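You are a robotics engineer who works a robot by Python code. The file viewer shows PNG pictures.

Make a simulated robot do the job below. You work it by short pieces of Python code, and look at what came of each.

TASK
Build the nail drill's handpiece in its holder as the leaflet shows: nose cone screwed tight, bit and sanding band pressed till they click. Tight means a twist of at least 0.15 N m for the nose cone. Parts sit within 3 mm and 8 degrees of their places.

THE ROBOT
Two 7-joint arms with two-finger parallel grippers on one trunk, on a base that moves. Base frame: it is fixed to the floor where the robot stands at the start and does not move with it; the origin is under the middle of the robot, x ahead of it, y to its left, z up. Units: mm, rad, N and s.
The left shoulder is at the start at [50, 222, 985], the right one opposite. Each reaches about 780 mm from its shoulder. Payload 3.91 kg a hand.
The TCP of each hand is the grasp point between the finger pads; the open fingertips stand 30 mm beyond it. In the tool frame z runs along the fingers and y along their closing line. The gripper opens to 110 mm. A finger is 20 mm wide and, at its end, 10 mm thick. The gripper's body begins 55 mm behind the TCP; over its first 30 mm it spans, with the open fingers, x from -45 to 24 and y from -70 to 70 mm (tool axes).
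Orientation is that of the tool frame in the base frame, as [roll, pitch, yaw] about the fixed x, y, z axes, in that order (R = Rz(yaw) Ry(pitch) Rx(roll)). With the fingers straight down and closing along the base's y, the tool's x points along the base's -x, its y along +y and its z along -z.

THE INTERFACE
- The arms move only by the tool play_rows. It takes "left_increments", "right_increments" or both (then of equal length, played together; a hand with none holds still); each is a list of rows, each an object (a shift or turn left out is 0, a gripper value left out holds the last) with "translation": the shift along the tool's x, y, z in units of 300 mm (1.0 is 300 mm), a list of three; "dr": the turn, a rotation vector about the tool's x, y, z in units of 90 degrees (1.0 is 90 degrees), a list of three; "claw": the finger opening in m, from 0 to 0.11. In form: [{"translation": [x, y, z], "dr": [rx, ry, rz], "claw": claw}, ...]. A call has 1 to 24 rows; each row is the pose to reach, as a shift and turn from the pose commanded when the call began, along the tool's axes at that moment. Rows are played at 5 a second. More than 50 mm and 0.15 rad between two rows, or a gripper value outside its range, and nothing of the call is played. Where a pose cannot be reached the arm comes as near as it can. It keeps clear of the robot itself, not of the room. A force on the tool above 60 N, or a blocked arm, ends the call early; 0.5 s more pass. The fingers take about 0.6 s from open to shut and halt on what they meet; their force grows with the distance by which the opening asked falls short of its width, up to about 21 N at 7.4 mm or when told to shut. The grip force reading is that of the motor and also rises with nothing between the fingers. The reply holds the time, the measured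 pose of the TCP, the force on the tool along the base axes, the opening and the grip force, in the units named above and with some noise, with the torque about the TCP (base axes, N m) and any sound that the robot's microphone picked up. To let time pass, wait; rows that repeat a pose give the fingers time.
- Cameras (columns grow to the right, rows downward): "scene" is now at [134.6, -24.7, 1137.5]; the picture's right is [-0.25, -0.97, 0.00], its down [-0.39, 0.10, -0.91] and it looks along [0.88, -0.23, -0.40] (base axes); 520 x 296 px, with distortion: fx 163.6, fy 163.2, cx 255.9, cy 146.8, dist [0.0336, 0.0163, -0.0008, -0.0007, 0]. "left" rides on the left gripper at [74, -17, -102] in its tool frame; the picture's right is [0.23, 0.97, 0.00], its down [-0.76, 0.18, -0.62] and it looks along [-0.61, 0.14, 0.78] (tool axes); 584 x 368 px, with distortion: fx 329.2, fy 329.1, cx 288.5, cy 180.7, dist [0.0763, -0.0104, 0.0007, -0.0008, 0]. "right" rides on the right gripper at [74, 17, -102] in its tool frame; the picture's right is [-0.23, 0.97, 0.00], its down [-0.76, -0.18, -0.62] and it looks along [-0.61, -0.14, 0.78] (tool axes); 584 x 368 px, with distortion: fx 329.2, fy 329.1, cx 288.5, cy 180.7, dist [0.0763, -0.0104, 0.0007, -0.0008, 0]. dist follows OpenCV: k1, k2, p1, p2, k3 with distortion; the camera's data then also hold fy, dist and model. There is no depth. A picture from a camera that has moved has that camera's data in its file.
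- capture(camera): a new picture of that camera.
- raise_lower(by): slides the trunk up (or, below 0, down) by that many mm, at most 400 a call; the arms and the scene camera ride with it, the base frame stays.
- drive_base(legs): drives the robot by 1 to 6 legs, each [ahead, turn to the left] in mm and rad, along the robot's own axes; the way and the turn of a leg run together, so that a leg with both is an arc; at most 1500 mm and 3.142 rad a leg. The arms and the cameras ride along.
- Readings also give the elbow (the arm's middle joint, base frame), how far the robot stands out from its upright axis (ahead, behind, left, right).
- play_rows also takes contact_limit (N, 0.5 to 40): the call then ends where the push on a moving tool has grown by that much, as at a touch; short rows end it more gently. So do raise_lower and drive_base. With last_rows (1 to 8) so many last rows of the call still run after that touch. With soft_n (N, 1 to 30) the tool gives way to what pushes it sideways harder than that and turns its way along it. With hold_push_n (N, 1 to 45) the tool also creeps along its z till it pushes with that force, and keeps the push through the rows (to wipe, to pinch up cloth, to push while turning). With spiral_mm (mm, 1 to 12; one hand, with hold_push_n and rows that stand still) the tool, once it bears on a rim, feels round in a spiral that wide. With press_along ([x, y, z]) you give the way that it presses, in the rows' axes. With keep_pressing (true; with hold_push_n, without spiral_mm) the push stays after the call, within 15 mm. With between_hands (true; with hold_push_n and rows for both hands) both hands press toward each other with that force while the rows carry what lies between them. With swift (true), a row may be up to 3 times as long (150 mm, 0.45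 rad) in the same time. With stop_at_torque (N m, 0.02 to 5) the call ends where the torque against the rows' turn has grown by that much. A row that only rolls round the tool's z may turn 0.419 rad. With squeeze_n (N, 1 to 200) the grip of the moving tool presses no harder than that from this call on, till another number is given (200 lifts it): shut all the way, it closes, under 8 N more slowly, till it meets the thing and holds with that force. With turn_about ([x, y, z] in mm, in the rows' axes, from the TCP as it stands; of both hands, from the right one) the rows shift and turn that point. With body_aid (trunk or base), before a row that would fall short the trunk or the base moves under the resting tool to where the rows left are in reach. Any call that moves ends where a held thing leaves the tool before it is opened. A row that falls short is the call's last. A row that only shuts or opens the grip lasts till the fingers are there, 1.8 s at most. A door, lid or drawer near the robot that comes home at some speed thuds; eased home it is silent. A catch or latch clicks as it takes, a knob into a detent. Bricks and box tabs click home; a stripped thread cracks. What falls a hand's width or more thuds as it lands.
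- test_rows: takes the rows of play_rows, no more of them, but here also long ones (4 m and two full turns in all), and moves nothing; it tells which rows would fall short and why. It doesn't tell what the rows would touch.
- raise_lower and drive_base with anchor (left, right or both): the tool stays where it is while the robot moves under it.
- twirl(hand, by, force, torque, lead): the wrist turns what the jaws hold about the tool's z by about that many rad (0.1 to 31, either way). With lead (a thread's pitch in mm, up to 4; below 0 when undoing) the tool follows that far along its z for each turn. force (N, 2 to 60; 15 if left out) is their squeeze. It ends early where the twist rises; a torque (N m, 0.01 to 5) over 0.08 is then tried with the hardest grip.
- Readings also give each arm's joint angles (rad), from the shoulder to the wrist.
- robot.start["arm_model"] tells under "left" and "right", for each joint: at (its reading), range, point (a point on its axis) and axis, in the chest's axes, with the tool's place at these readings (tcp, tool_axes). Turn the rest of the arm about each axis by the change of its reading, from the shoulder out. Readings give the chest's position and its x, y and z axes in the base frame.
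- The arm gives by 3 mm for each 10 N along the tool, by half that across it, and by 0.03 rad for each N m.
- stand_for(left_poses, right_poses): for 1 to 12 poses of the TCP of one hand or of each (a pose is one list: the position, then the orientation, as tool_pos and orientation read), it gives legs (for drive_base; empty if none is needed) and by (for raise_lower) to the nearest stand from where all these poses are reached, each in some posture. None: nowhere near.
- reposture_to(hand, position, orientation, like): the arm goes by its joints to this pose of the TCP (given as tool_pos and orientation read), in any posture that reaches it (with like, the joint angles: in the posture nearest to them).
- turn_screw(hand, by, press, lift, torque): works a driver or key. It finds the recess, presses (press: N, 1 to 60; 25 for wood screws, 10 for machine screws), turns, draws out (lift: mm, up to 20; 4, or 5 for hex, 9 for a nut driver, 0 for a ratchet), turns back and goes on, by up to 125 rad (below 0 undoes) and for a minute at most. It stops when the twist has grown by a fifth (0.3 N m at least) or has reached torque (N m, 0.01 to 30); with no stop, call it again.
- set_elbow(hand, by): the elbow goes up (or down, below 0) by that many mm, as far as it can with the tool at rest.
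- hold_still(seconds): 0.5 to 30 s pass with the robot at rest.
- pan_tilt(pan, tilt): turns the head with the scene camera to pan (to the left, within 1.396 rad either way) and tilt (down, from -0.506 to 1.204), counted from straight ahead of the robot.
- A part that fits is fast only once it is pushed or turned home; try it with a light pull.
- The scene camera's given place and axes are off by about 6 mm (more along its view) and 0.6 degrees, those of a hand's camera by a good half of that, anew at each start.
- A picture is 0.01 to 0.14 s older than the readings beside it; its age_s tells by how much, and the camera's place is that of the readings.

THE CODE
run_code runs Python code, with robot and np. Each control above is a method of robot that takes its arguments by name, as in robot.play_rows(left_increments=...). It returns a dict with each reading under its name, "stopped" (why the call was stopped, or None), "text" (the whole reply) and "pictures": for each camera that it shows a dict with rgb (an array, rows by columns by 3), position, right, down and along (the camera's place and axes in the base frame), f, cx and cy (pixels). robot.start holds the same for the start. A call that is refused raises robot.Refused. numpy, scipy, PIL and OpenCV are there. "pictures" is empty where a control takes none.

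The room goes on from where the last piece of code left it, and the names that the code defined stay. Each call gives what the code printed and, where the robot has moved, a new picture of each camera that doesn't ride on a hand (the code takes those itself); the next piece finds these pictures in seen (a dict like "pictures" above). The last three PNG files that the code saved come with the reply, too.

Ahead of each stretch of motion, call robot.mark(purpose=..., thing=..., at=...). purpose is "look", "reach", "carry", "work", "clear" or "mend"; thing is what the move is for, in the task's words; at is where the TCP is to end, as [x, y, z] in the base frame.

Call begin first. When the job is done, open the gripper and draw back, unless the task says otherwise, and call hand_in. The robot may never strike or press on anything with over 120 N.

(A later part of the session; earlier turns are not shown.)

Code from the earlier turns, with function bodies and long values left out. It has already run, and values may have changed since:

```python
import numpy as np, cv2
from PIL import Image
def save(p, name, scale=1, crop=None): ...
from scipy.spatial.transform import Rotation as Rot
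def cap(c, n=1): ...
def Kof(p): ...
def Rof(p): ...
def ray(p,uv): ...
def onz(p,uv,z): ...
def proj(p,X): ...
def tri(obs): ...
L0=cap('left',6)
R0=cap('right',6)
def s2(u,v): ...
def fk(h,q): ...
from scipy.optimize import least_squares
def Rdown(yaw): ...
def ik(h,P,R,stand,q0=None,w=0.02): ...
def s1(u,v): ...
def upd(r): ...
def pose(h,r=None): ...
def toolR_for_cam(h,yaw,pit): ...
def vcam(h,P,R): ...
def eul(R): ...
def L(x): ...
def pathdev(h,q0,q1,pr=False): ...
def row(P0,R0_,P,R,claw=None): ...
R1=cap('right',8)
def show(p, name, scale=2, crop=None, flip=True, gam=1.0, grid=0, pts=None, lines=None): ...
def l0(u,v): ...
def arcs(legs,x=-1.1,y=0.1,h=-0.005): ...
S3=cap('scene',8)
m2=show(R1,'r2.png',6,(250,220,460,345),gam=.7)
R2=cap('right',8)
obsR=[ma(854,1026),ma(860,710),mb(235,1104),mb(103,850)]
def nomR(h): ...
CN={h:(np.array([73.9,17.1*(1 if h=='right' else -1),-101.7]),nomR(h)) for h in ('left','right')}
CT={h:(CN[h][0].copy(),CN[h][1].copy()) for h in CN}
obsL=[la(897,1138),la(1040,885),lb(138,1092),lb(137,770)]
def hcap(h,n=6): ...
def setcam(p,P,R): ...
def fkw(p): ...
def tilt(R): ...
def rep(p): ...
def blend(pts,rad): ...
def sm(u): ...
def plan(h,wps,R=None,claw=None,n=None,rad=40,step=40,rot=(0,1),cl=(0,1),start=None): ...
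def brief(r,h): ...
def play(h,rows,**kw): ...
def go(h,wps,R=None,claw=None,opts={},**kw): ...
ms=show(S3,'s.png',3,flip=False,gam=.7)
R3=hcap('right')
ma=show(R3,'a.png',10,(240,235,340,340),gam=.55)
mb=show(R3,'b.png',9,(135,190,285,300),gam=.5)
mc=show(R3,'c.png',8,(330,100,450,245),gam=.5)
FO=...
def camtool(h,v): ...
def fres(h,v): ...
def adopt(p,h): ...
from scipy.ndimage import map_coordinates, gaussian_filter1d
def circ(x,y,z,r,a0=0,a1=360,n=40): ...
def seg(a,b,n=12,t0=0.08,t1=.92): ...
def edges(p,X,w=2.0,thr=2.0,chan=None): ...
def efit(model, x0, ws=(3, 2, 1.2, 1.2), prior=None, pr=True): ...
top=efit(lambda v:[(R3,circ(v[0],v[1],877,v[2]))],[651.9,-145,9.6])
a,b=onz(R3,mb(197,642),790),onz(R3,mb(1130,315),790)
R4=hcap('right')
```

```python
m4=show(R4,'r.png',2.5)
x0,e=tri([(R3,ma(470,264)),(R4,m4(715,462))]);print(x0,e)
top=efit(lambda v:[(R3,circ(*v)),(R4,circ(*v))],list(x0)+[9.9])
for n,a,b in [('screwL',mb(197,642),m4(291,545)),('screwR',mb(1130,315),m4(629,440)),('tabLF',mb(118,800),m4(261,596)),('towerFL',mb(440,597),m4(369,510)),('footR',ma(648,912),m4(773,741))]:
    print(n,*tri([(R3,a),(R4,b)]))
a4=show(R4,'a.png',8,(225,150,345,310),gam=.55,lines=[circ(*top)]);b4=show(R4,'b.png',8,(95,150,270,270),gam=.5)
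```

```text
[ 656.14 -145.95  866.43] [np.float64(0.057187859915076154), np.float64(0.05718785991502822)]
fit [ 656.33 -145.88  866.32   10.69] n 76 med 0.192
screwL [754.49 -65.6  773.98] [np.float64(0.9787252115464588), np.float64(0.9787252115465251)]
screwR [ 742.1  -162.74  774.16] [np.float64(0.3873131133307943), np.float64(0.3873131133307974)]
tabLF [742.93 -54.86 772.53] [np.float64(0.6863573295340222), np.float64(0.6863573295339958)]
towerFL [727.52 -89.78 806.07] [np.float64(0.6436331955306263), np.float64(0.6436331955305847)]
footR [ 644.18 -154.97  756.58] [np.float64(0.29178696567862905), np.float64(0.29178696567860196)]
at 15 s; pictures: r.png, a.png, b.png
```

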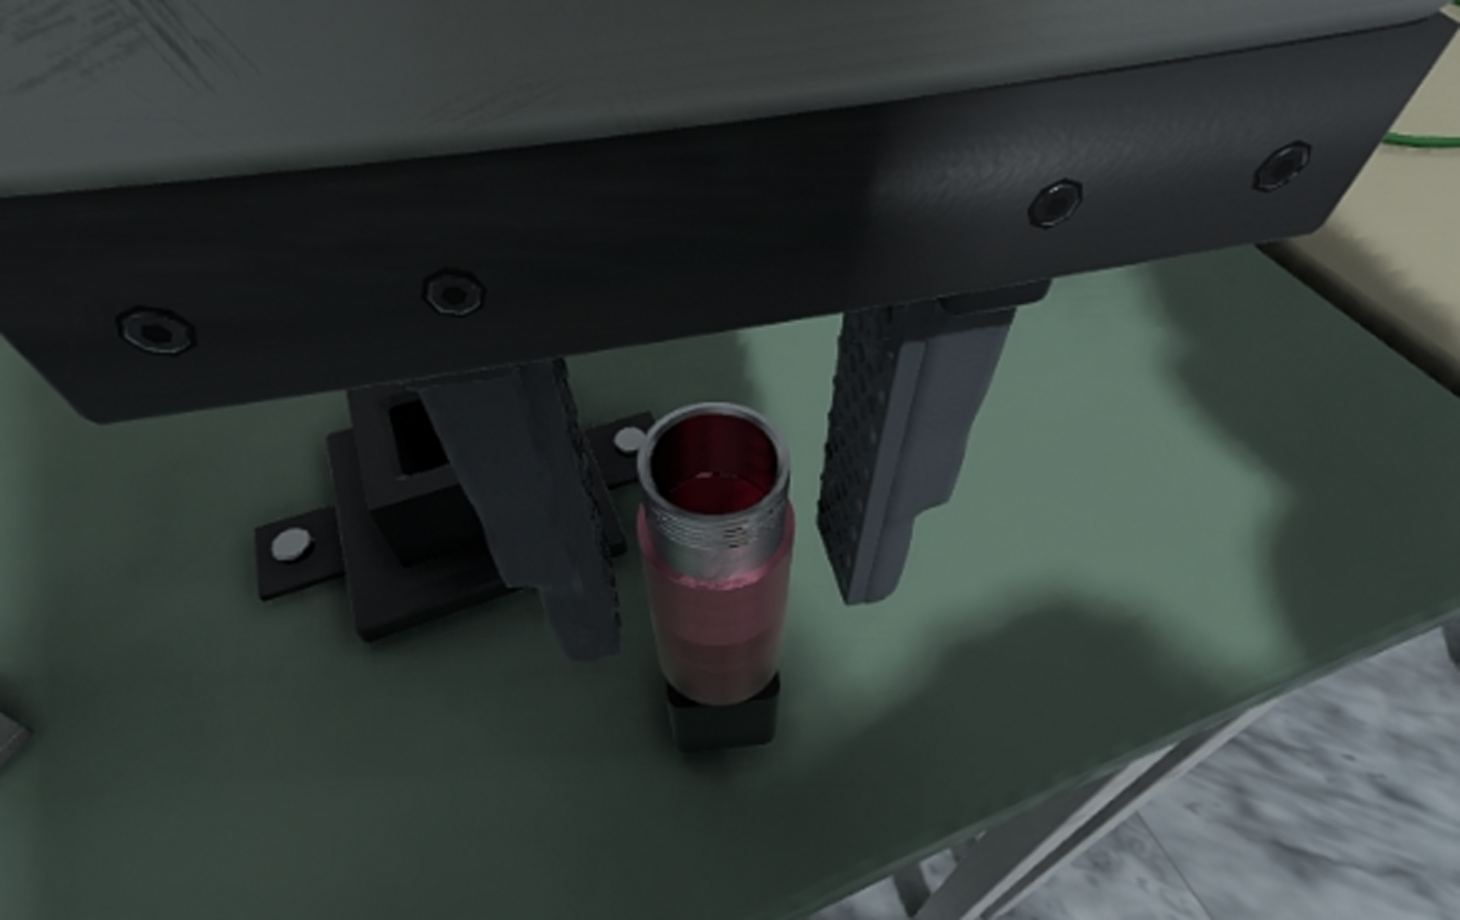

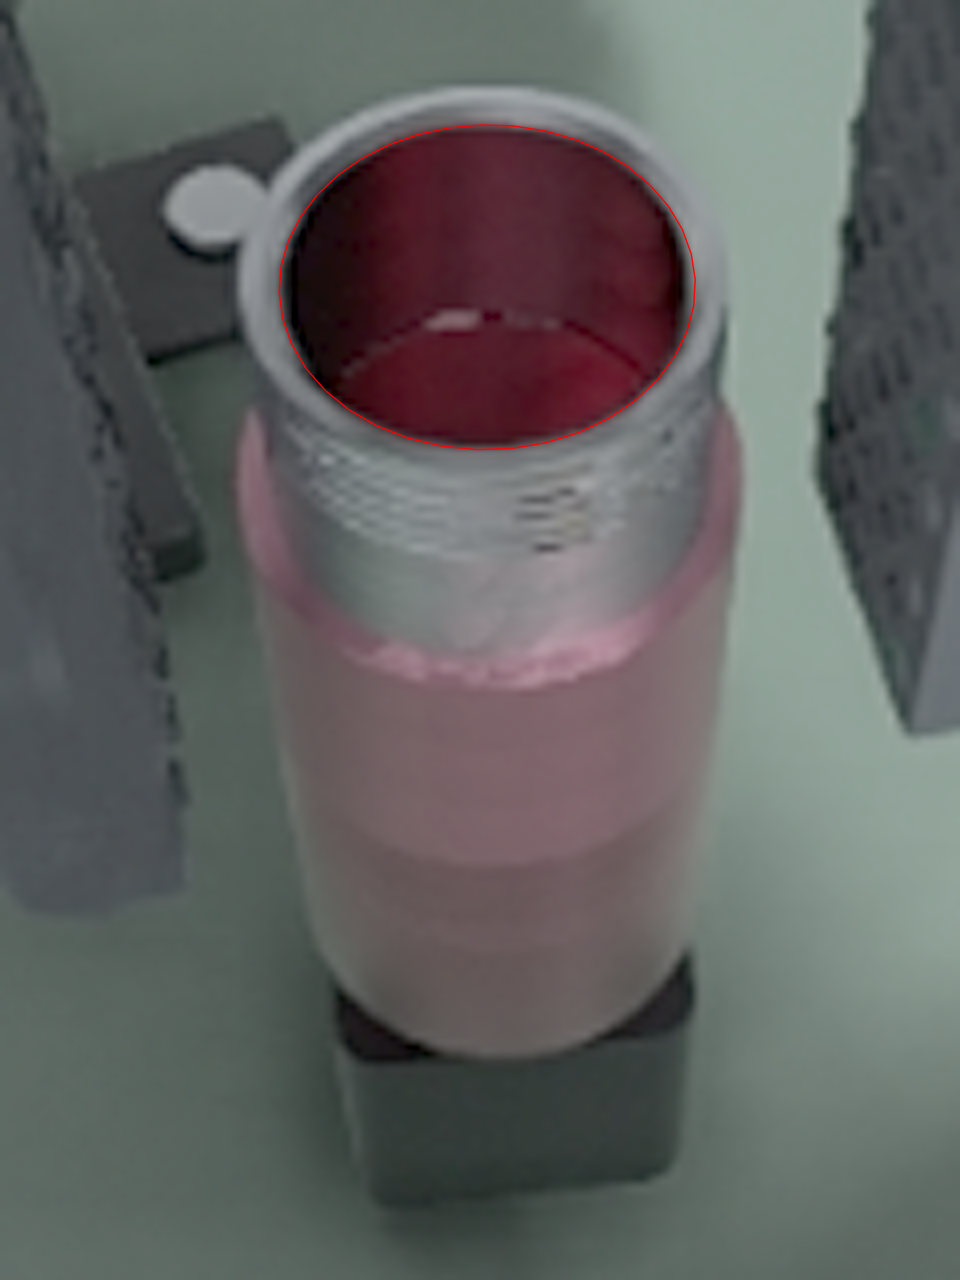

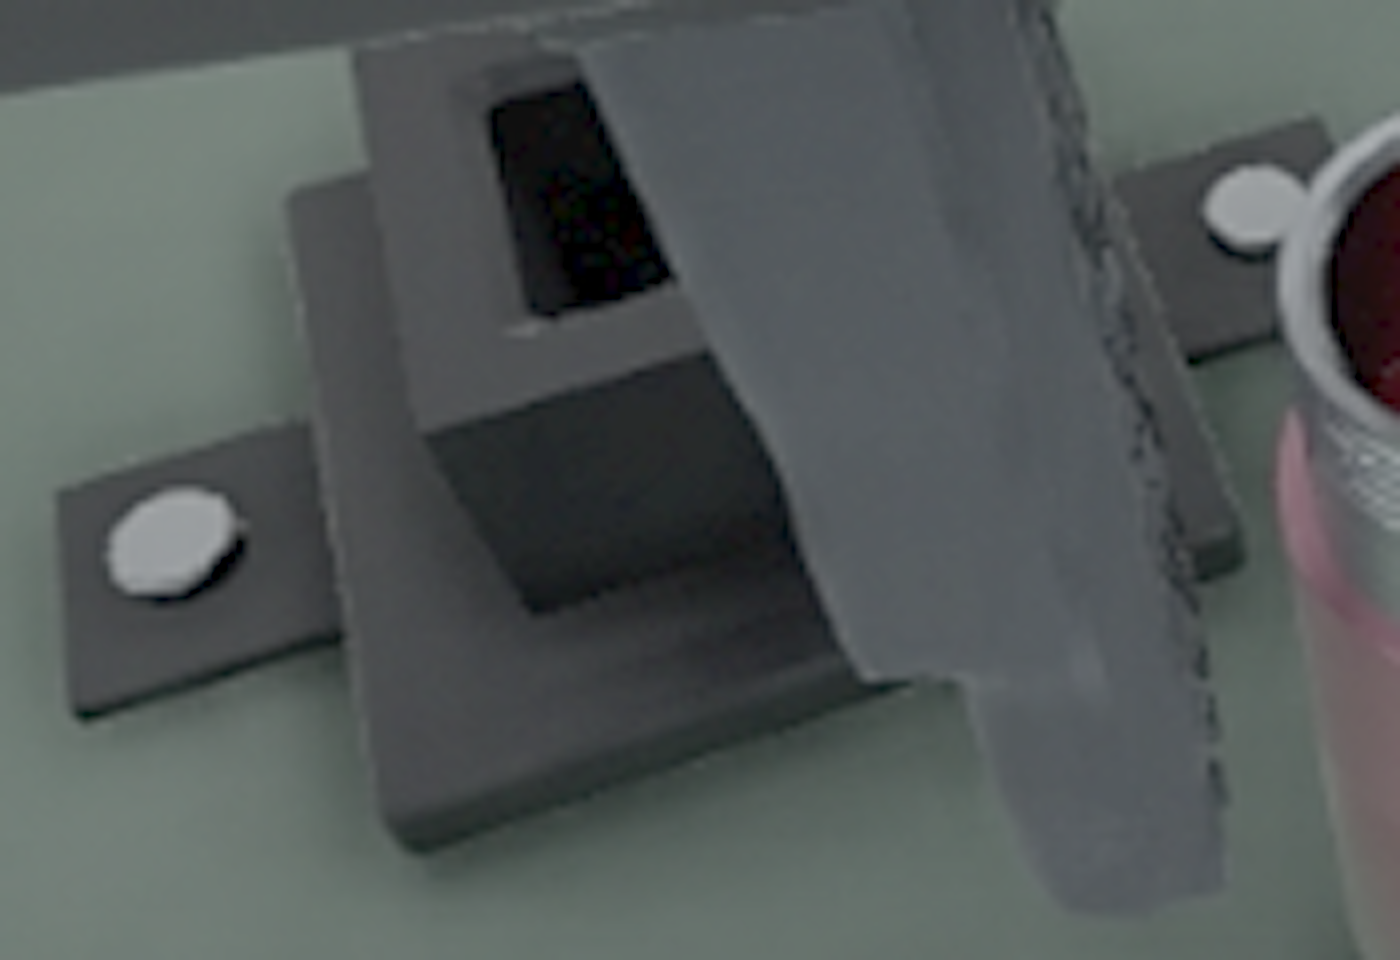

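```python
HN=['cx','cy','z0','yaw','a','tp','b','tw','tt','s','rs','hs','c','ht']
HP=np.array([738.5,-114.3,784.5,-131,34,6,57,11,2,46,5,5,20,34.])
def hw(Hp,X):
    return np.atleast_2d(X)@Rot.from_euler('z',Hp[3]/1000).as_matrix().T+Hp[:3]
def hcurves(Hp):
    cx,cy,z0,yaw,a,tp,b,tw,tt,s,rs,hs,c,ht=Hp;C=[]
    def box(u0,u1,v0,v1,zb,zt,sides,nm,n=14):
        cs=[(u0,v0),(u1,v0),(u1,v1),(u0,v1)];nrm=[(0,-1),(1,0),(0,1),(-1,0)]
        for i in sides:
            p,q=cs[i],cs[(i+1)%4]
            C.append((nm+'T',seg([*p,zt],[*q,zt],n,.12,.88),nrm[i]));C.append((nm+'B',seg([*p,zb],[*q,zb],n,.12,.88),nrm[i]))
    box(-a,a,-a,a,0,tp,range(4),'plate',20);box(-c,c,-c,c,tp,ht,range(4),'tower')
    box(-tw,tw,a,b,0,tt,[1,2,3],'tab',8);box(-tw,tw,-b,-a,0,tt,[0,1,3],'tab',8)
    for sg in(1,-1): C.append(('screw',circ(0,sg*s,hs,rs,0,345,20),None))
    return C
def occl(p,X,cyls=(),Hp=None,mg=1.5):
    o=p['position'];d=o-X;ln=np.linalg.norm(d,axis=1);d/=ln[:,None]
    t=np.arange(1.5,min(ln.max(),700),1.0);Q=X[:,None]+d[:,None]*np.minimum(t[None],ln[:,None]-1)[...,None];bad=np.zeros(Q.shape[:2],bool)
    if 'P' in p:
        T=(Q-p['P'])@p['R'];g=p.get('gap',110)/2;ay=abs(T[...,1])
        bad|=(abs(T[...,0])<12+mg)&(ay>g-mg)&(ay<g+mg+np.where(T[...,2]>10,11,19))&(T[...,2]<30+mg)&(T[...,2]>-60)
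        bad|=(T[...,0]<25)&(T[...,0]>-45)&(ay<72)&(T[...,2]<-53)&(T[...,2]>-130)
    for x,y,z0,z1,r in cyls: bad|=(np.hypot(Q[...,0]-x,Q[...,1]-y)<r+mg)&(Q[...,2]>z0)&(Q[...,2]<z1+mg)
    if Hp is not None:
        T=(Q-Hp[:3])@Rot.from_euler('z',Hp[3]/1000).as_matrix();mx=np.maximum(abs(T[...,0]),abs(T[...,1]))
        bad|=(mx<Hp[12]-.2)&(T[...,2]<Hp[13]-.2);bad|=(mx<Hp[4]-.2)&(T[...,2]<Hp[5]-.2)
        bad|=(mx<Hp[12]+1.5)&(T[...,2]<Hp[13]+1)&(t[None]>12)
    return bad.any(1)
def hvis(p,Hp,cyls=()):
    out=[];cl=(p['position']-Hp[:3])@Rot.from_euler('z',Hp[3]/1000).as_matrix()
    for i,(nm,X,nr) in enumerate(hcurves(Hp)):
        if nr is not None:
            facing=(cl[:2]-X[0,:2])@np.array(nr)>0
            if nm.endswith('B') and not facing: continue
            if facing and nm in('tabT','plateT'): continue
        ok=~occl(p,hw(Hp,X),cyls,Hp)
        if ok.sum()>=3: out.append((i,ok))
    return out
def perturb(p,d,base=None,ct=None):
    q=dict(p);P,R=base or (p['P'],p['R']);c,M=ct or CT[p['h']]
    q['P']=P+d[:3];q['R']=Rot.from_rotvec(np.array(d[3:6])/1000).as_matrix()@R
    q['position']=q['P']+q['R']@c;q['right'],q['down'],q['along']=(q['R']@M).T;return q
def prep(p): edges(p,circ(700,0,800,5));return p
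R1['gap']=110.1
def meanpose(p):
    R=Rot.from_matrix(p['raw'][1]@CN[p['h']][1].T).as_matrix();P=p['raw'][0]-R@CN[p['h']][0]
    if 'read' not in p: return P,R
    return (P+p['read'][0])/2,Rot.from_matrix([R,p['read'][1]]).mean().as_matrix()
pics=[prep(R1),prep(R3),prep(R4)]
# point BA first
def hp_pts(Hp):
    cx,cy,z0,yaw,a,tp,b,tw,tt,s,rs,hs,c,ht=Hp
    return dict(sL=[0,s,hs],sR=[0,-s,hs],pFL=[-a,a,tp],pFR=[-a,-a,tp],pBR=[a,-a,tp],pBL=[a,a,tp],tFL=[-c,c,ht],tFR=[-c,-c,ht],tBR=[c,-c,ht],tBL=[c,c,ht],tFLb=[-c,c,tp],tFRb=[-c,-c,tp],bLF=[-tw,b,tt],bLB=[tw,b,tt],bRF=[-tw,-b,tt],bRB=[tw,-b,tt])
OB=[dict(sL=m2(100,387),sR=m2(428,436),pFL=m2(106,459),tFL=m2(167,350),tBL=m2(212,274),tFLb=m2(170,432),bRF=m2(459,476),bRB=m2(469,427),bLF=m2(56,420),top=m2(353,291)),
    dict(sL=mb(197,642),sR=mb(1130,315),pFL=mb(392,910),pFR=mb(1122,630),pBR=mb(917,98),tFL=mb(440,597),tFR=mb(910,432),tBR=mb(788,84),tFLb=mb(512,719),tFRb=mb(943,560),bLF=mb(118,798),bLB=mb(85,595),bRF=mb(1258,386),bRB=mb(1182,214),top=ma(470,264)),
    dict(sL=b4(172,541),sR=b4(1256,205),pFL=b4(385,822),pBL=b4(284,193),tFL=b4(421,436),tFLb=b4(534,614),bLF=b4(70,710),bLB=b4(54,494),bRB=b4(1321,117),top=a4(487,285))]
def unpack(v):
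    ct=(CN['right'][0]+v[17:20],Rot.from_rotvec(v[20:23]/1000).as_matrix()@CN['right'][1])
    return v[:14],v[14:17],[perturb(p,v[25+6*i:31+6*i],meanpose(p),ct) for i,p in enumerate(pics)]
sig=np.r_[[2,2,1,3,3,4],[.7,.7,.7,2,2,2]*2]
def pri(v): return np.r_[fres('right',v[17:25]),v[25:]/sig,(v[:14]-HP)/np.r_[[50]*8,.5,50,.5,1,50,50]]
def f(v):
    Hp,tp_,ps=unpack(v);pts=hp_pts(Hp);o=[]
    for p,ob in zip(ps,OB):
        X=[tp_ if k=='top' else hw(Hp,pts[k])[0] for k in ob];o.append(((proj(p,X)-list(ob.values()))/.35).ravel())
    return np.concatenate(o+[pri(v)])
v0=np.r_[HP,652,-144,877,[3.79,-1.05,-2.95,3.13,1.11,-1.35,.44,9.64],np.zeros(18)]
s=least_squares(f,v0,loss='soft_l1');v=s.x;sd=np.sqrt(np.diag(np.linalg.inv(s.jac.T@s.jac)))
print(dict(zip(HN,np.round(v[:14],2).tolist())));print(v[14:17],v[17:25]);print(v[25:].reshape(-1,6));print(sd[:25],np.std(s.fun))
Hp,tp_,ps=unpack(v);print('housing top in tool',(tp_-ps[2]['P'])@ps[2]['R'])
```

```text
{'cx': 740.88, 'cy': -113.0, 'z0': 777.57, 'yaw': -128.47, 'a': 34.45, 'tp': 6.96, 'b': 57.02, 'tw': 11.41, 'tt': 1.95, 's': 47.27, 'rs': 5.0, 'hs': 5.2, 'c': 20.99, 'ht': 33.39}
[ 652.02 -144.03  872.43] [ 3.02 -1.81 -3.85 -1.24  8.36 -3.13  0.52  9.59]
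[[-0.48  0.38 -0.85  0.88  1.99  0.52]
 [-0.33  0.38  0.31 -0.03 -0.32  0.32]
 [ 0.41 -0.45  0.03  0.74  0.23 -0.34]]
[1.69 0.76 2.24 3.16 0.31 0.54 0.49 0.18 0.46 0.43 0.5  0.51 0.2  0.6  1.08 0.73 1.56 0.78 0.5  0.83 2.55 4.21 2.3  0.28 0.13] 0.6911230825516231
housing top in tool [-1.23  1.07 -4.99]
at 15 s; pictures: none, as the robot has not moved
```

```python
HP=Hp.copy();CV={'right':v[17:25].copy(),'left':np.array([-0.6,-0.89,-1.14,2.,-1.17,-5.08,0,9.4])}
def setct(h): CT[h]=(CN[h][0]+CV[h][:3],Rot.from_rotvec(CV[h][3:6]/1000).as_matrix()@CN[h][1])
setct('right')
for p,q_ in zip(pics,ps): setcam(p,q_['P'],q_['R'])
T=[tp_[0],tp_[1],864]
rows=[row(R4['P'],R4['R'],T,Rdown(-0.3),c) for c in (35,31,0,0)]
play('right',rows)
R5=hcap('right');rep(R5);a5=show(R5,'a.png',7,(195,130,390,310),gam=.55)
```

```text
t 16.5 right [652.8, -143.1, 863.8] [   6.4    3.9 -292.6] F [-0.1, -0.2, -0.9] T [-0.01, -0.04, -0.04] gap 25.9 grip 21.0 | stop: None ["right joints allow a turn about the tool's z of: [5.061, -1.92]"]
right cam [ 651.76 -142.72  863.98] [   8.3    4.5 -295.4] read [ 652.8 -143.1  863.8] [   6.4    3.9 -292.6] fk [ 651.83 -142.67  863.63] [   6.7    4.3 -293.4] gap 25.9
at 17 s; pictures: scene, a.png
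```

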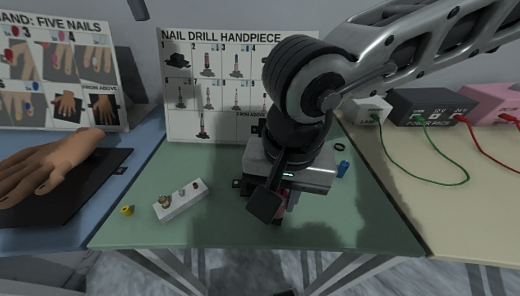

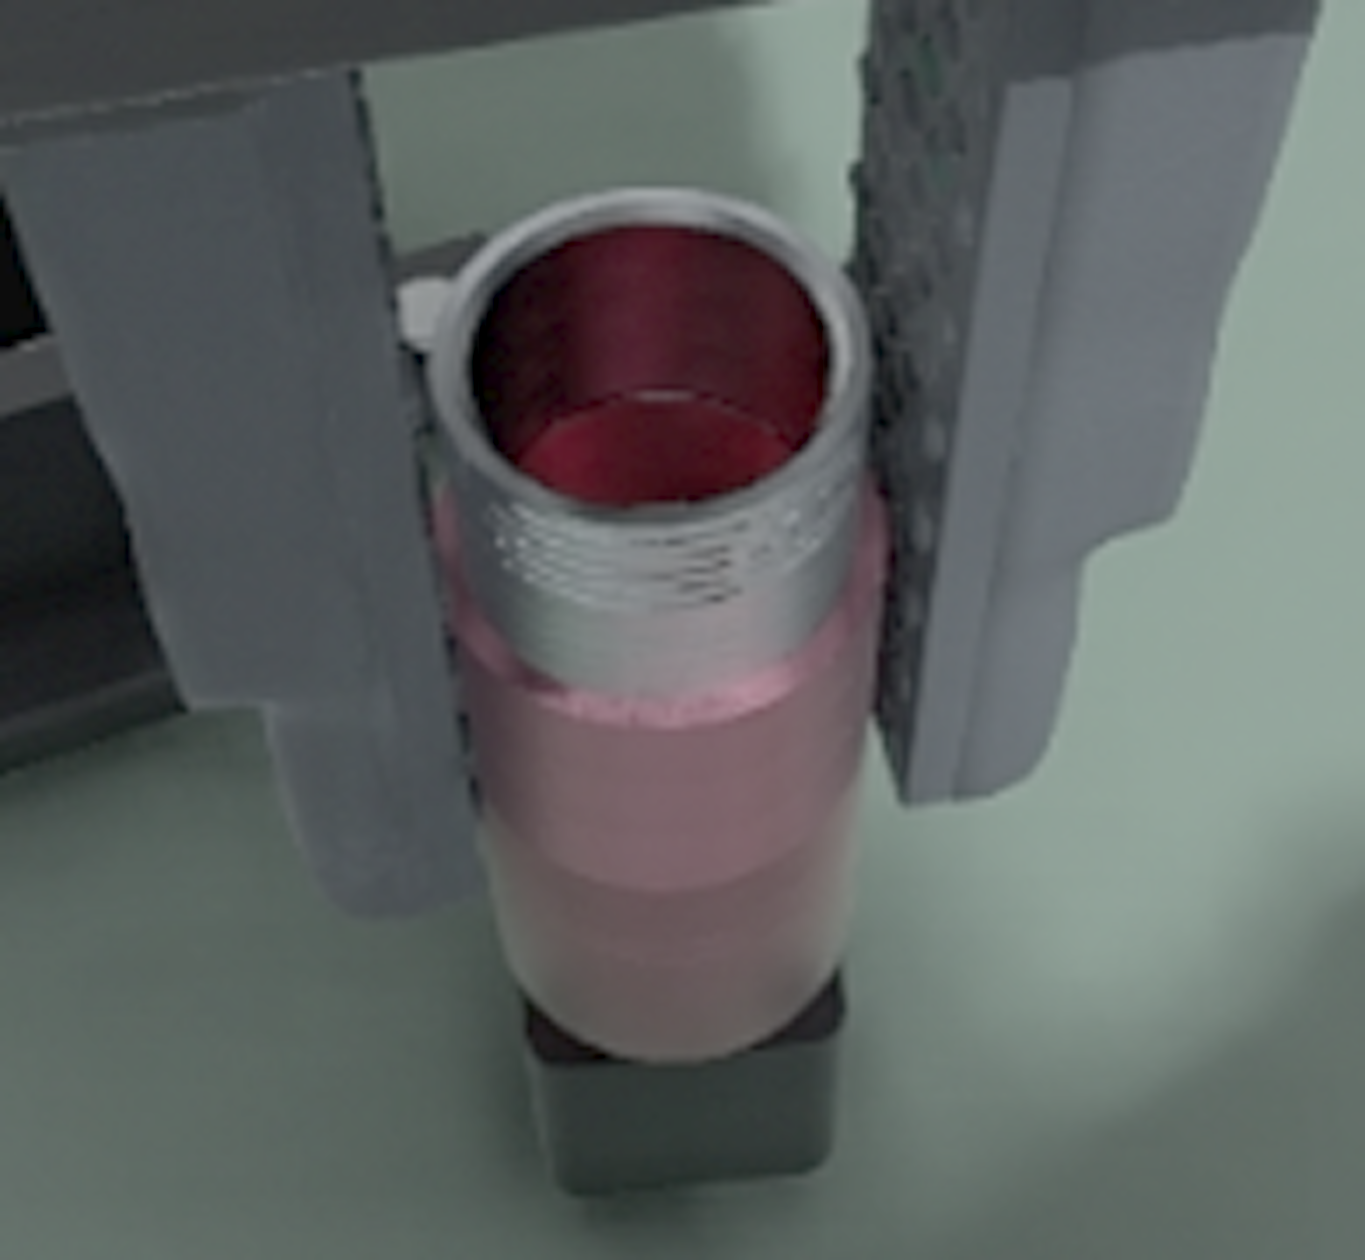

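```python
def hloc(p,cyls=(),base=None,sg=(1,1,1,2.5,2.5,3),pr=True):
    prep(p);base=base or meanpose(p);q=perturb(p,np.zeros(6),base);vis=hvis(q,HP,cyls);C=hcurves(HP)
    def model(d):
        q=perturb(p,d,base);return [(q,hw(HP,C[i][1])[ok]) for i,ok in vis if C[i][0]!='screw' or ok.all()]
    d=efit(model,np.zeros(6),ws=(3,2,1.2,1.2),prior=lambda d:np.tile(d/np.array(sg)*.15,9),pr=pr)
    q=perturb(p,d,base);setcam(p,q['P'],q['R']);p['cyls']=cyls
    return [c[1] for c in model(d)]
ln=hloc(R5,[(652,-144,778,873,14)])
def footfront(v,z):
    c,s_=np.cos(v[2]/1000),np.sin(v[2]/1000);M=np.array([[c,-s_,0],[s_,c,0],[0,0,1]]);w=v[3]
    f=lambda X:X@M.T+[v[0],v[1],z]
    return [f(seg([-w,w,0],[-w,-w,0],16,.15,.85)),f(seg([-w,w,0],[-w,w,24],8)),f(seg([-w,-w,0],[-w,-w,24],8))]
a,b=onz(R5,a5(570,1195),778),onz(R5,a5(820,1168),778);print(a,b,np.arctan2(*(a-b)[[1,0]])-np.pi/2)
ff=efit(lambda v:[(R5,c) for c in footfront(v,778)],[652,-144,-385,11.6])
top=efit(lambda v:[(R5,circ(v[0],v[1],872.4,v[2]))],[652,-144,10.2])
dyaw=(HP[3]-ff[2])/1000;Rz=lambda a:Rot.from_euler('z',a).as_matrix()
Rt=Rz(dyaw)@R5['R'];foot_t=(np.array([ff[0],ff[1],778])-R5['P'])@R5['R'];print(dyaw,foot_t)
Pt=np.array([HP[0],HP[1],822])-Rt@foot_t;print(Pt)
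robot.mark(purpose='carry',thing='handpiece housing',at=L(Pt-[0,0,37]))
go('right',[R5['P']+[0,0,58],Pt+[0,0,14],Pt],Rt,start=(R5['P'],R5['R']),rad=30,step=24,rot=(.15,.9))
R6=hcap('right');rep(R6)
ln=hloc(R6,[(HP[0],HP[1],822,917,16)])
a6=show(R6,'a.png',6,(170,130,410,340),gam=.55,lines=ln)
```

```text
fit [-0.56 -1.28 -0.06  2.19 -1.35 -0.27] n 148 med 0.192
[ 646.13 -130.35  778.  ] [ 637.76 -149.38  778.  ] -0.4142195471596235
fit [ 651.95 -144.08 -412.05   11.18] n 32 med 0.115
fit [ 652.05 -143.9    10.12] n 38 med 0.167
0.2835800219516651 [ 0.36 -0.57 85.83]
[ 740.68 -113.17  907.83]
t 19.0 right [741.0, -112.0, 908.5] [ 2.   3.6 -7.6] F [-0.4, 0.3, -1.2] T [-0.01, 0.0, 0.01] gap 25.9 grip 21.3 | stop: None ["right joints allow a turn about the tool's z of: [5.236, -1.396]"]
right cam [ 741.97 -110.9   908.45] [  1.6   4.2 -11.1] read [ 741.  -112.   908.5] [ 2.   3.6 -7.6] fk [ 741.73 -111.6   907.8 ] [ 1.6  3.9 -8.3] gap 25.9
fit [ 1.08 -0.91 -1.02  2.22  3.08 -2.18] n 218 med 0.205
at 19 s; pictures: scene, a.png
```

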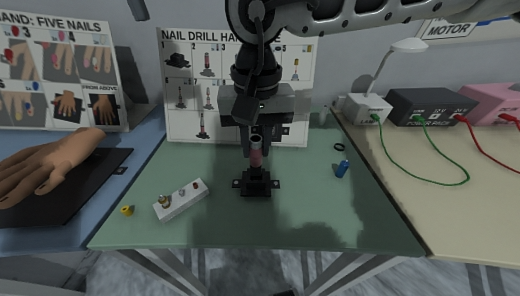

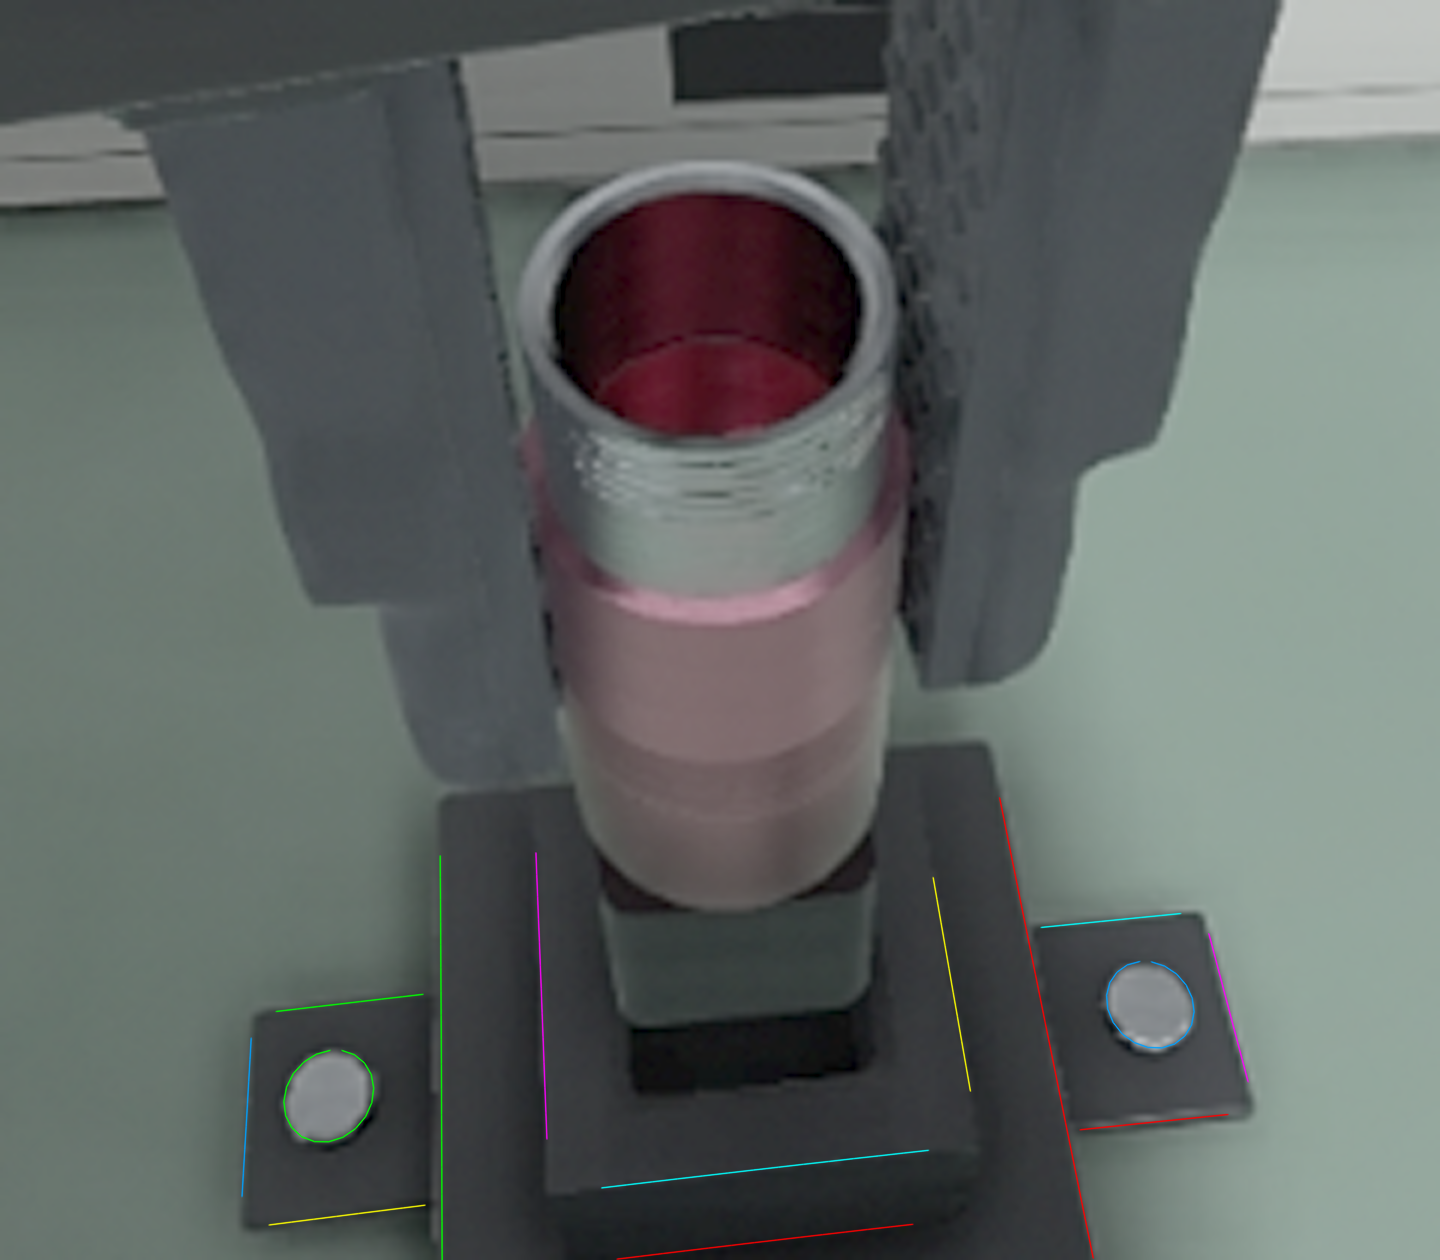

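```python
R1['cyls']=[(652,-144,778,873,17)];R3['cyls']=R4['cyls']=R5['cyls']=[(652,-144,778,873,15)]
R1['sg']=[2,2,1,3,3,4]
FO['right']+= [(25.9,-1,1,a5(902,806)),(39.8,-1,1,a4(910,738)),(39.8,1,1,a4(188,888))]
BA=[R1,R3,R4,R5,R6]
HP0=HP.copy()
def bundle(pics,wt=0.45):
    global HP
    hs=['right','left'];n=len(pics)
    d0=[]
    for p in pics:
        prep(p);P,R=meanpose(p);d0.append(np.r_[p['P']-P,Rot.from_matrix(p['R']@R.T).as_rotvec()*1000])
    v=np.r_[HP,CV['right'],CV['left'],np.concatenate(d0)];sig=np.concatenate([p.get('sg',[.7,.7,.7,2,2,2]) for p in pics]);bases=[meanpose(p) for p in pics]
    def un(v):
        ct={h:(CN[h][0]+v[14+8*k:17+8*k],Rot.from_rotvec(v[17+8*k:20+8*k]/1000).as_matrix()@CN[h][1]) for k,h in enumerate(hs)}
        return v[:14],[perturb(p,v[30+6*i:36+6*i],bases[i],ct[p['h']]) for i,p in enumerate(pics)]
    Hp,ps=un(v);vis=[hvis(q,Hp,q['cyls']) for q in ps];C0=hcurves(Hp)
    vis=[[(i,ok) for i,ok in vi if C0[i][0]!='screw' or ok.all()] for vi in vis]
    for w in (2,1.2):
        Hp,ps=un(v);C=hcurves(Hp);E=[]
        for q,vi in zip(ps,vis):
            e=[edges(q,hw(Hp,C[i][1])[ok],w) for i,ok in vi];E.append([np.concatenate([x[k] for x in e]) for k in range(3)])
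        def f(v):
            Hp,ps=un(v);C=hcurves(Hp);o=[]
            for q,vi,e in zip(ps,vis,E):
                X=hw(Hp,np.concatenate([C[i][1][ok] for i,ok in vi]));r_=((proj(q,X)-e[0])*e[1]).sum(1)[e[2]]
                o.append(r_/np.sqrt(1+abs(r_)/.3)/wt)
            return np.concatenate(o+[fres('right',v[14:22]),fres('left',v[22:30]),v[30:]/sig,(v[:14]-HP0)/np.r_[[50]*8,.5,50,.5,1,50,50]])
        s=least_squares(f,v,max_nfev=8);v=s.x
    sd=np.sqrt(np.diag(np.linalg.inv(s.jac.T@s.jac)))
    HP=v[:14].copy();CV['right']=v[14:22].copy();CV['left']=v[22:30].copy();setct('right');setct('left')
    for p,q in zip(pics,un(v)[1]): setcam(p,q['P'],q['R'])
    print(dict(zip(HN,np.round(HP,2).tolist())));print('sd',sd[:4],sd[14:20],sd[22:28]);print(CV);print(v[30:].reshape(-1,6))
bundle(BA)
top5=efit(lambda v:[(p,circ(*v)) for p in (R3,R4,R1)],[652,-144,872.4,10.2])
ff=efit(lambda v:[(R5,c) for c in footfront(v,HP[2])],[652,-144,-410,11.2])
foot_t=(np.array([ff[0],ff[1],HP[2]])-R5['P'])@R5['R'];F6=R6['P']+R6['R']@foot_t;print(foot_t,F6)
f6=efit(lambda v:[(R6,c) for c in footfront(v,F6[2])],[F6[0],F6[1],HP[3],ff[3]],prior=lambda v:(v[3]-ff[3])*20)
```

```text
{'cx': 739.81, 'cy': -112.03, 'z0': 780.34, 'yaw': -128.23, 'a': 34.48, 'tp': 7.28, 'b': 56.8, 'tw': 11.94, 'tt': 1.6, 's': 47.17, 'rs': 4.74, 'hs': 4.91, 'c': 21.07, 'ht': 33.21}
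sd [0.94 0.41 1.36 2.14] [0.46 0.31 0.5  1.59 2.59 1.59] [0.88 0.81 1.16 4.18 4.75 2.56]
{'right': array([ 4.08, -2.19, -4.64, -3.76,  4.88, -4.29,  0.91,  9.69]), 'left': array([-0.6 , -0.89, -1.14,  2.  , -1.17, -5.08, -0.01,  9.4 ])}
[[-0.44  0.14 -0.36  0.15  1.7   0.28]
 [-0.31  0.49 -0.14  1.06  0.18  0.15]
 [ 0.23 -0.08  0.25  0.1  -0.65  0.55]
 [-0.09 -0.36  0.04  0.07 -0.26  0.13]
 [ 0.23 -0.07  0.03  0.2   0.4  -0.73]]
fit [ 651.13 -143.35  874.24   10.06] n 116 med 0.204
fit [ 651.55 -142.83 -409.87   11.12] n 32 med 0.116
[ 1.24 -0.29 83.58] [ 740.59 -111.45  824.92]
fit [ 740.9  -111.3  -139.26   11.39] n 32 med 0.245
at 19 s; pictures: none, as the robot has not moved
```

```python
def rel(h,shifts,claws=None,dR=None):
    R=pose(h)[1];Z=np.zeros(3)
    return [row(Z,R,s,R if dR is None else dR@R,None if claws is None else claws[i]) for i,s in enumerate(shifts)]
d=np.array([-0.9,-0.65,0])
r=play('right',rel('right',[d+[0,0,-z] for z in (5,10,15,20,25,30,34,37,39,41,43)],dR=Rz(.005)),contact_limit=5)
R7=hcap('right');rep(R7)
ln=hloc(R7,[(HP[0],HP[1],800,885,15)]);print(R7['P'])
a7=show(R7,'a.png',5,(150,130,430,340),gam=.55,lines=ln)
```

```text
t 21.5 right [740.7, -111.9, 872.2] [ 2.   3.6 -7.6] F [-0.3, 0.4, 0.8] T [0.03, 0.02, 0.02] gap 25.9 grip 21.1 | stop: stopped in row 10 (right hand): the force on the tool changed by as much as was asked; the commanded pose now lies on the row's line, as far along as the tool got ["right joints allow a turn about the tool's z of: [5.236, -1.396]", "stopped in row 10 (right hand): the force on the tool changed by as much as was asked; the commanded pose now lies on the row's line, as far along as the tool got"]
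right cam [ 739.9  -112.29  873.24] [  2.7   3.6 -10.2] read [ 740.7 -111.9  872.2] [ 2.   3.6 -7.6] fk [ 740.74 -111.86  871.74] [  2.1   5.4 -11.2] gap 25.9
fit [ 0.3   0.07 -0.69  0.98  0.26 -1.5 ] n 214 med 0.149
[ 740.6  -112.03  872.03]
at 21 s; pictures: scene, a.png
```

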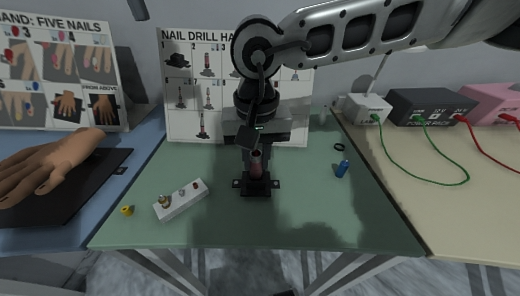

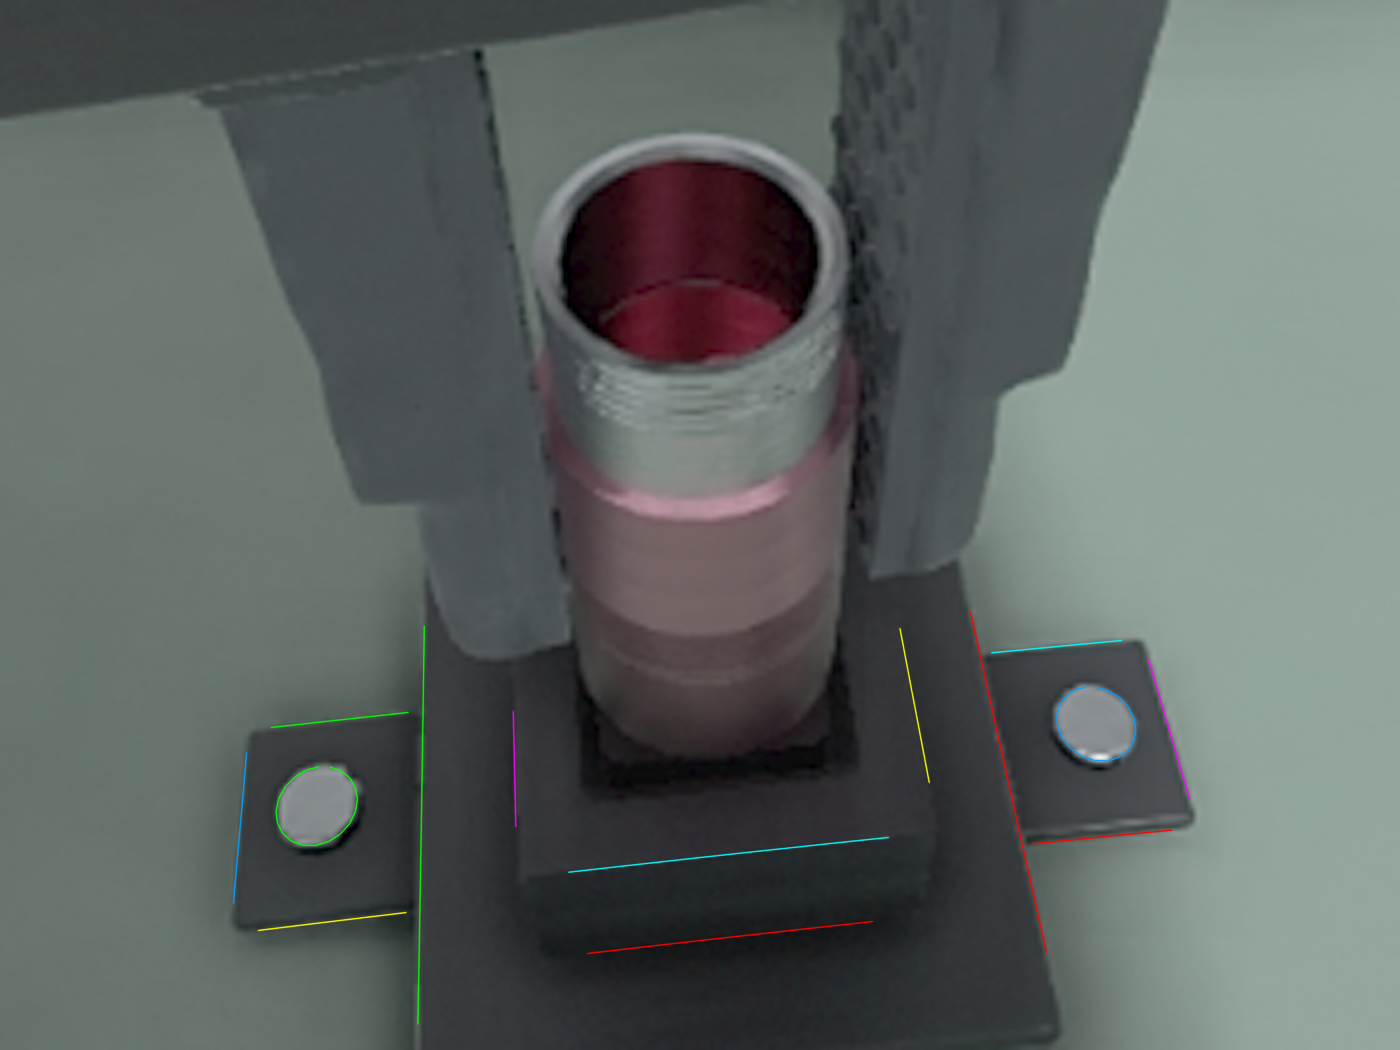

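```python
BA.append(R7)
ZT=HP[2]
print(tri([(R1,m2(1052,327)),(S3,ms(1036,490))]),onz(R1,m2(1040,478),ZT),onz(S3,ms(1018,524),ZT),onz(S3,ms(828,550),ZT+5),hw(HP,[0,-47.2,5]))
hp_t=efit(lambda v:[(R7,circ(v[0],v[1],874.24+8.1,v[2]))],[740,-112,10.1])
robot.mark(purpose='clear',thing='handpiece housing',at=L(R7['P']+[0,0,60]))
play('right',rel('right',[[0,0,0]],[42]))
R8=hcap('right');hloc(R8,[(HP[0],HP[1],800,885,15)]);hp_t=efit(lambda v:[(R8,circ(v[0],v[1],874.24+8.1,v[2]))],[740,-112,10.1])
mo=tri([(R1,m2(1052,327)),(S3,ms(1036,490))])[0]
robot.mark(purpose='reach',thing='motor',at=L(mo+[0,0,22]))
go('right',[[740,-112,945],[mo[0],mo[1],945],[mo[0],mo[1],895]],Rdown(0),rad=30,step=36)
R9=hcap('right');rep(R9);m9=show(R9,'r.png',2.5,gam=.7)
```

```text
(array([ 736.52, -319.05,  830.11]), [np.float64(0.22795930864731231), np.float64(0.2279593086473861)]) [ 744.62 -322.43  780.34] [ 743.31 -325.78  780.34] [ 731.01 -159.98  785.34] [[ 733.77 -158.85  785.34]]
fit [ 740.26 -111.36   10.41] n 28 med 0.329
t 22.0 right [740.7, -112.0, 872.2] [ 2.   3.6 -7.6] F [0.3, -0.3, -0.6] T [0.0, 0.03, 0.01] gap 41.9 grip 0.0 | stop: None ["right joints allow a turn about the tool's z of: [5.236, -1.396]"]
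fit [ 0.27  0.14 -0.73  0.42 -0.28 -1.7 ] n 208 med 0.136
fit [ 739.27 -111.77   10.02] n 40 med 0.187
t 25.1 right [736.7, -320.2, 894.1] [ 2.   5.6 -0.6] F [0.0, 0.7, -0.4] T [0.02, -0.03, 0.0] gap 41.9 grip 0.0 | stop: None ["right joints allow a turn about the tool's z of: [5.061, -0.873]"]
right cam [ 737.33 -319.07  893.65] [ 1.9  5.1 -3.9] read [ 736.7 -320.2  894.1] [ 2.   5.6 -0.6] fk [ 736.55 -319.37  892.84] [3.7 4.1 0.4] gap 41.9
at 25 s; pictures: scene, r.png
```

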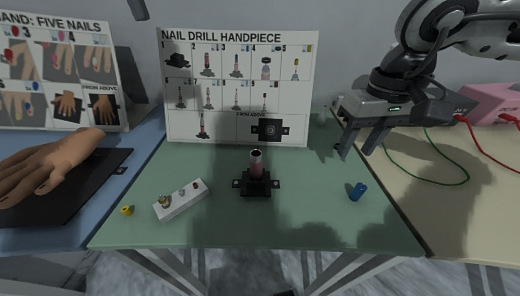

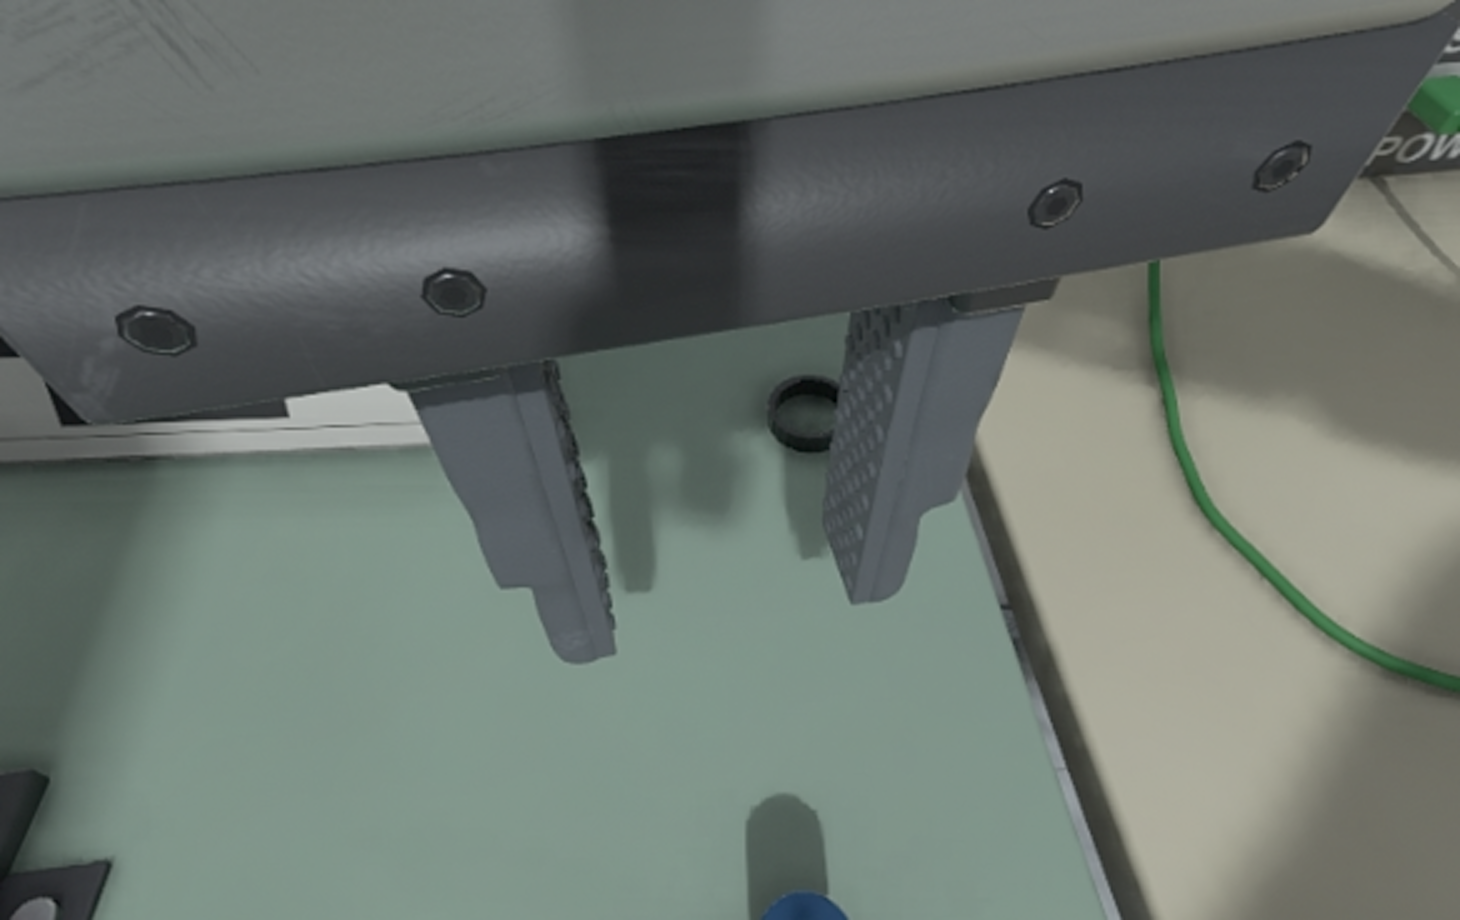

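```python
S4=cap('scene',8);R9b=hcap('right')
ms4=show(S4,'s.png',6,(220,110,420,240),flip=False,gam=.7);m9=show(R9b,'r.png',2.5,gam=.7)
d=np.abs(S4['rgb'].astype(float)-S3['rgb']).mean(2);Image.fromarray(cv2.resize(np.clip(d*5,0,255).astype(np.uint8),None,fx=2.5,fy=2.5)).save('d.png')
```

```text
at 25 s; pictures: s.png, r.png, d.png
```

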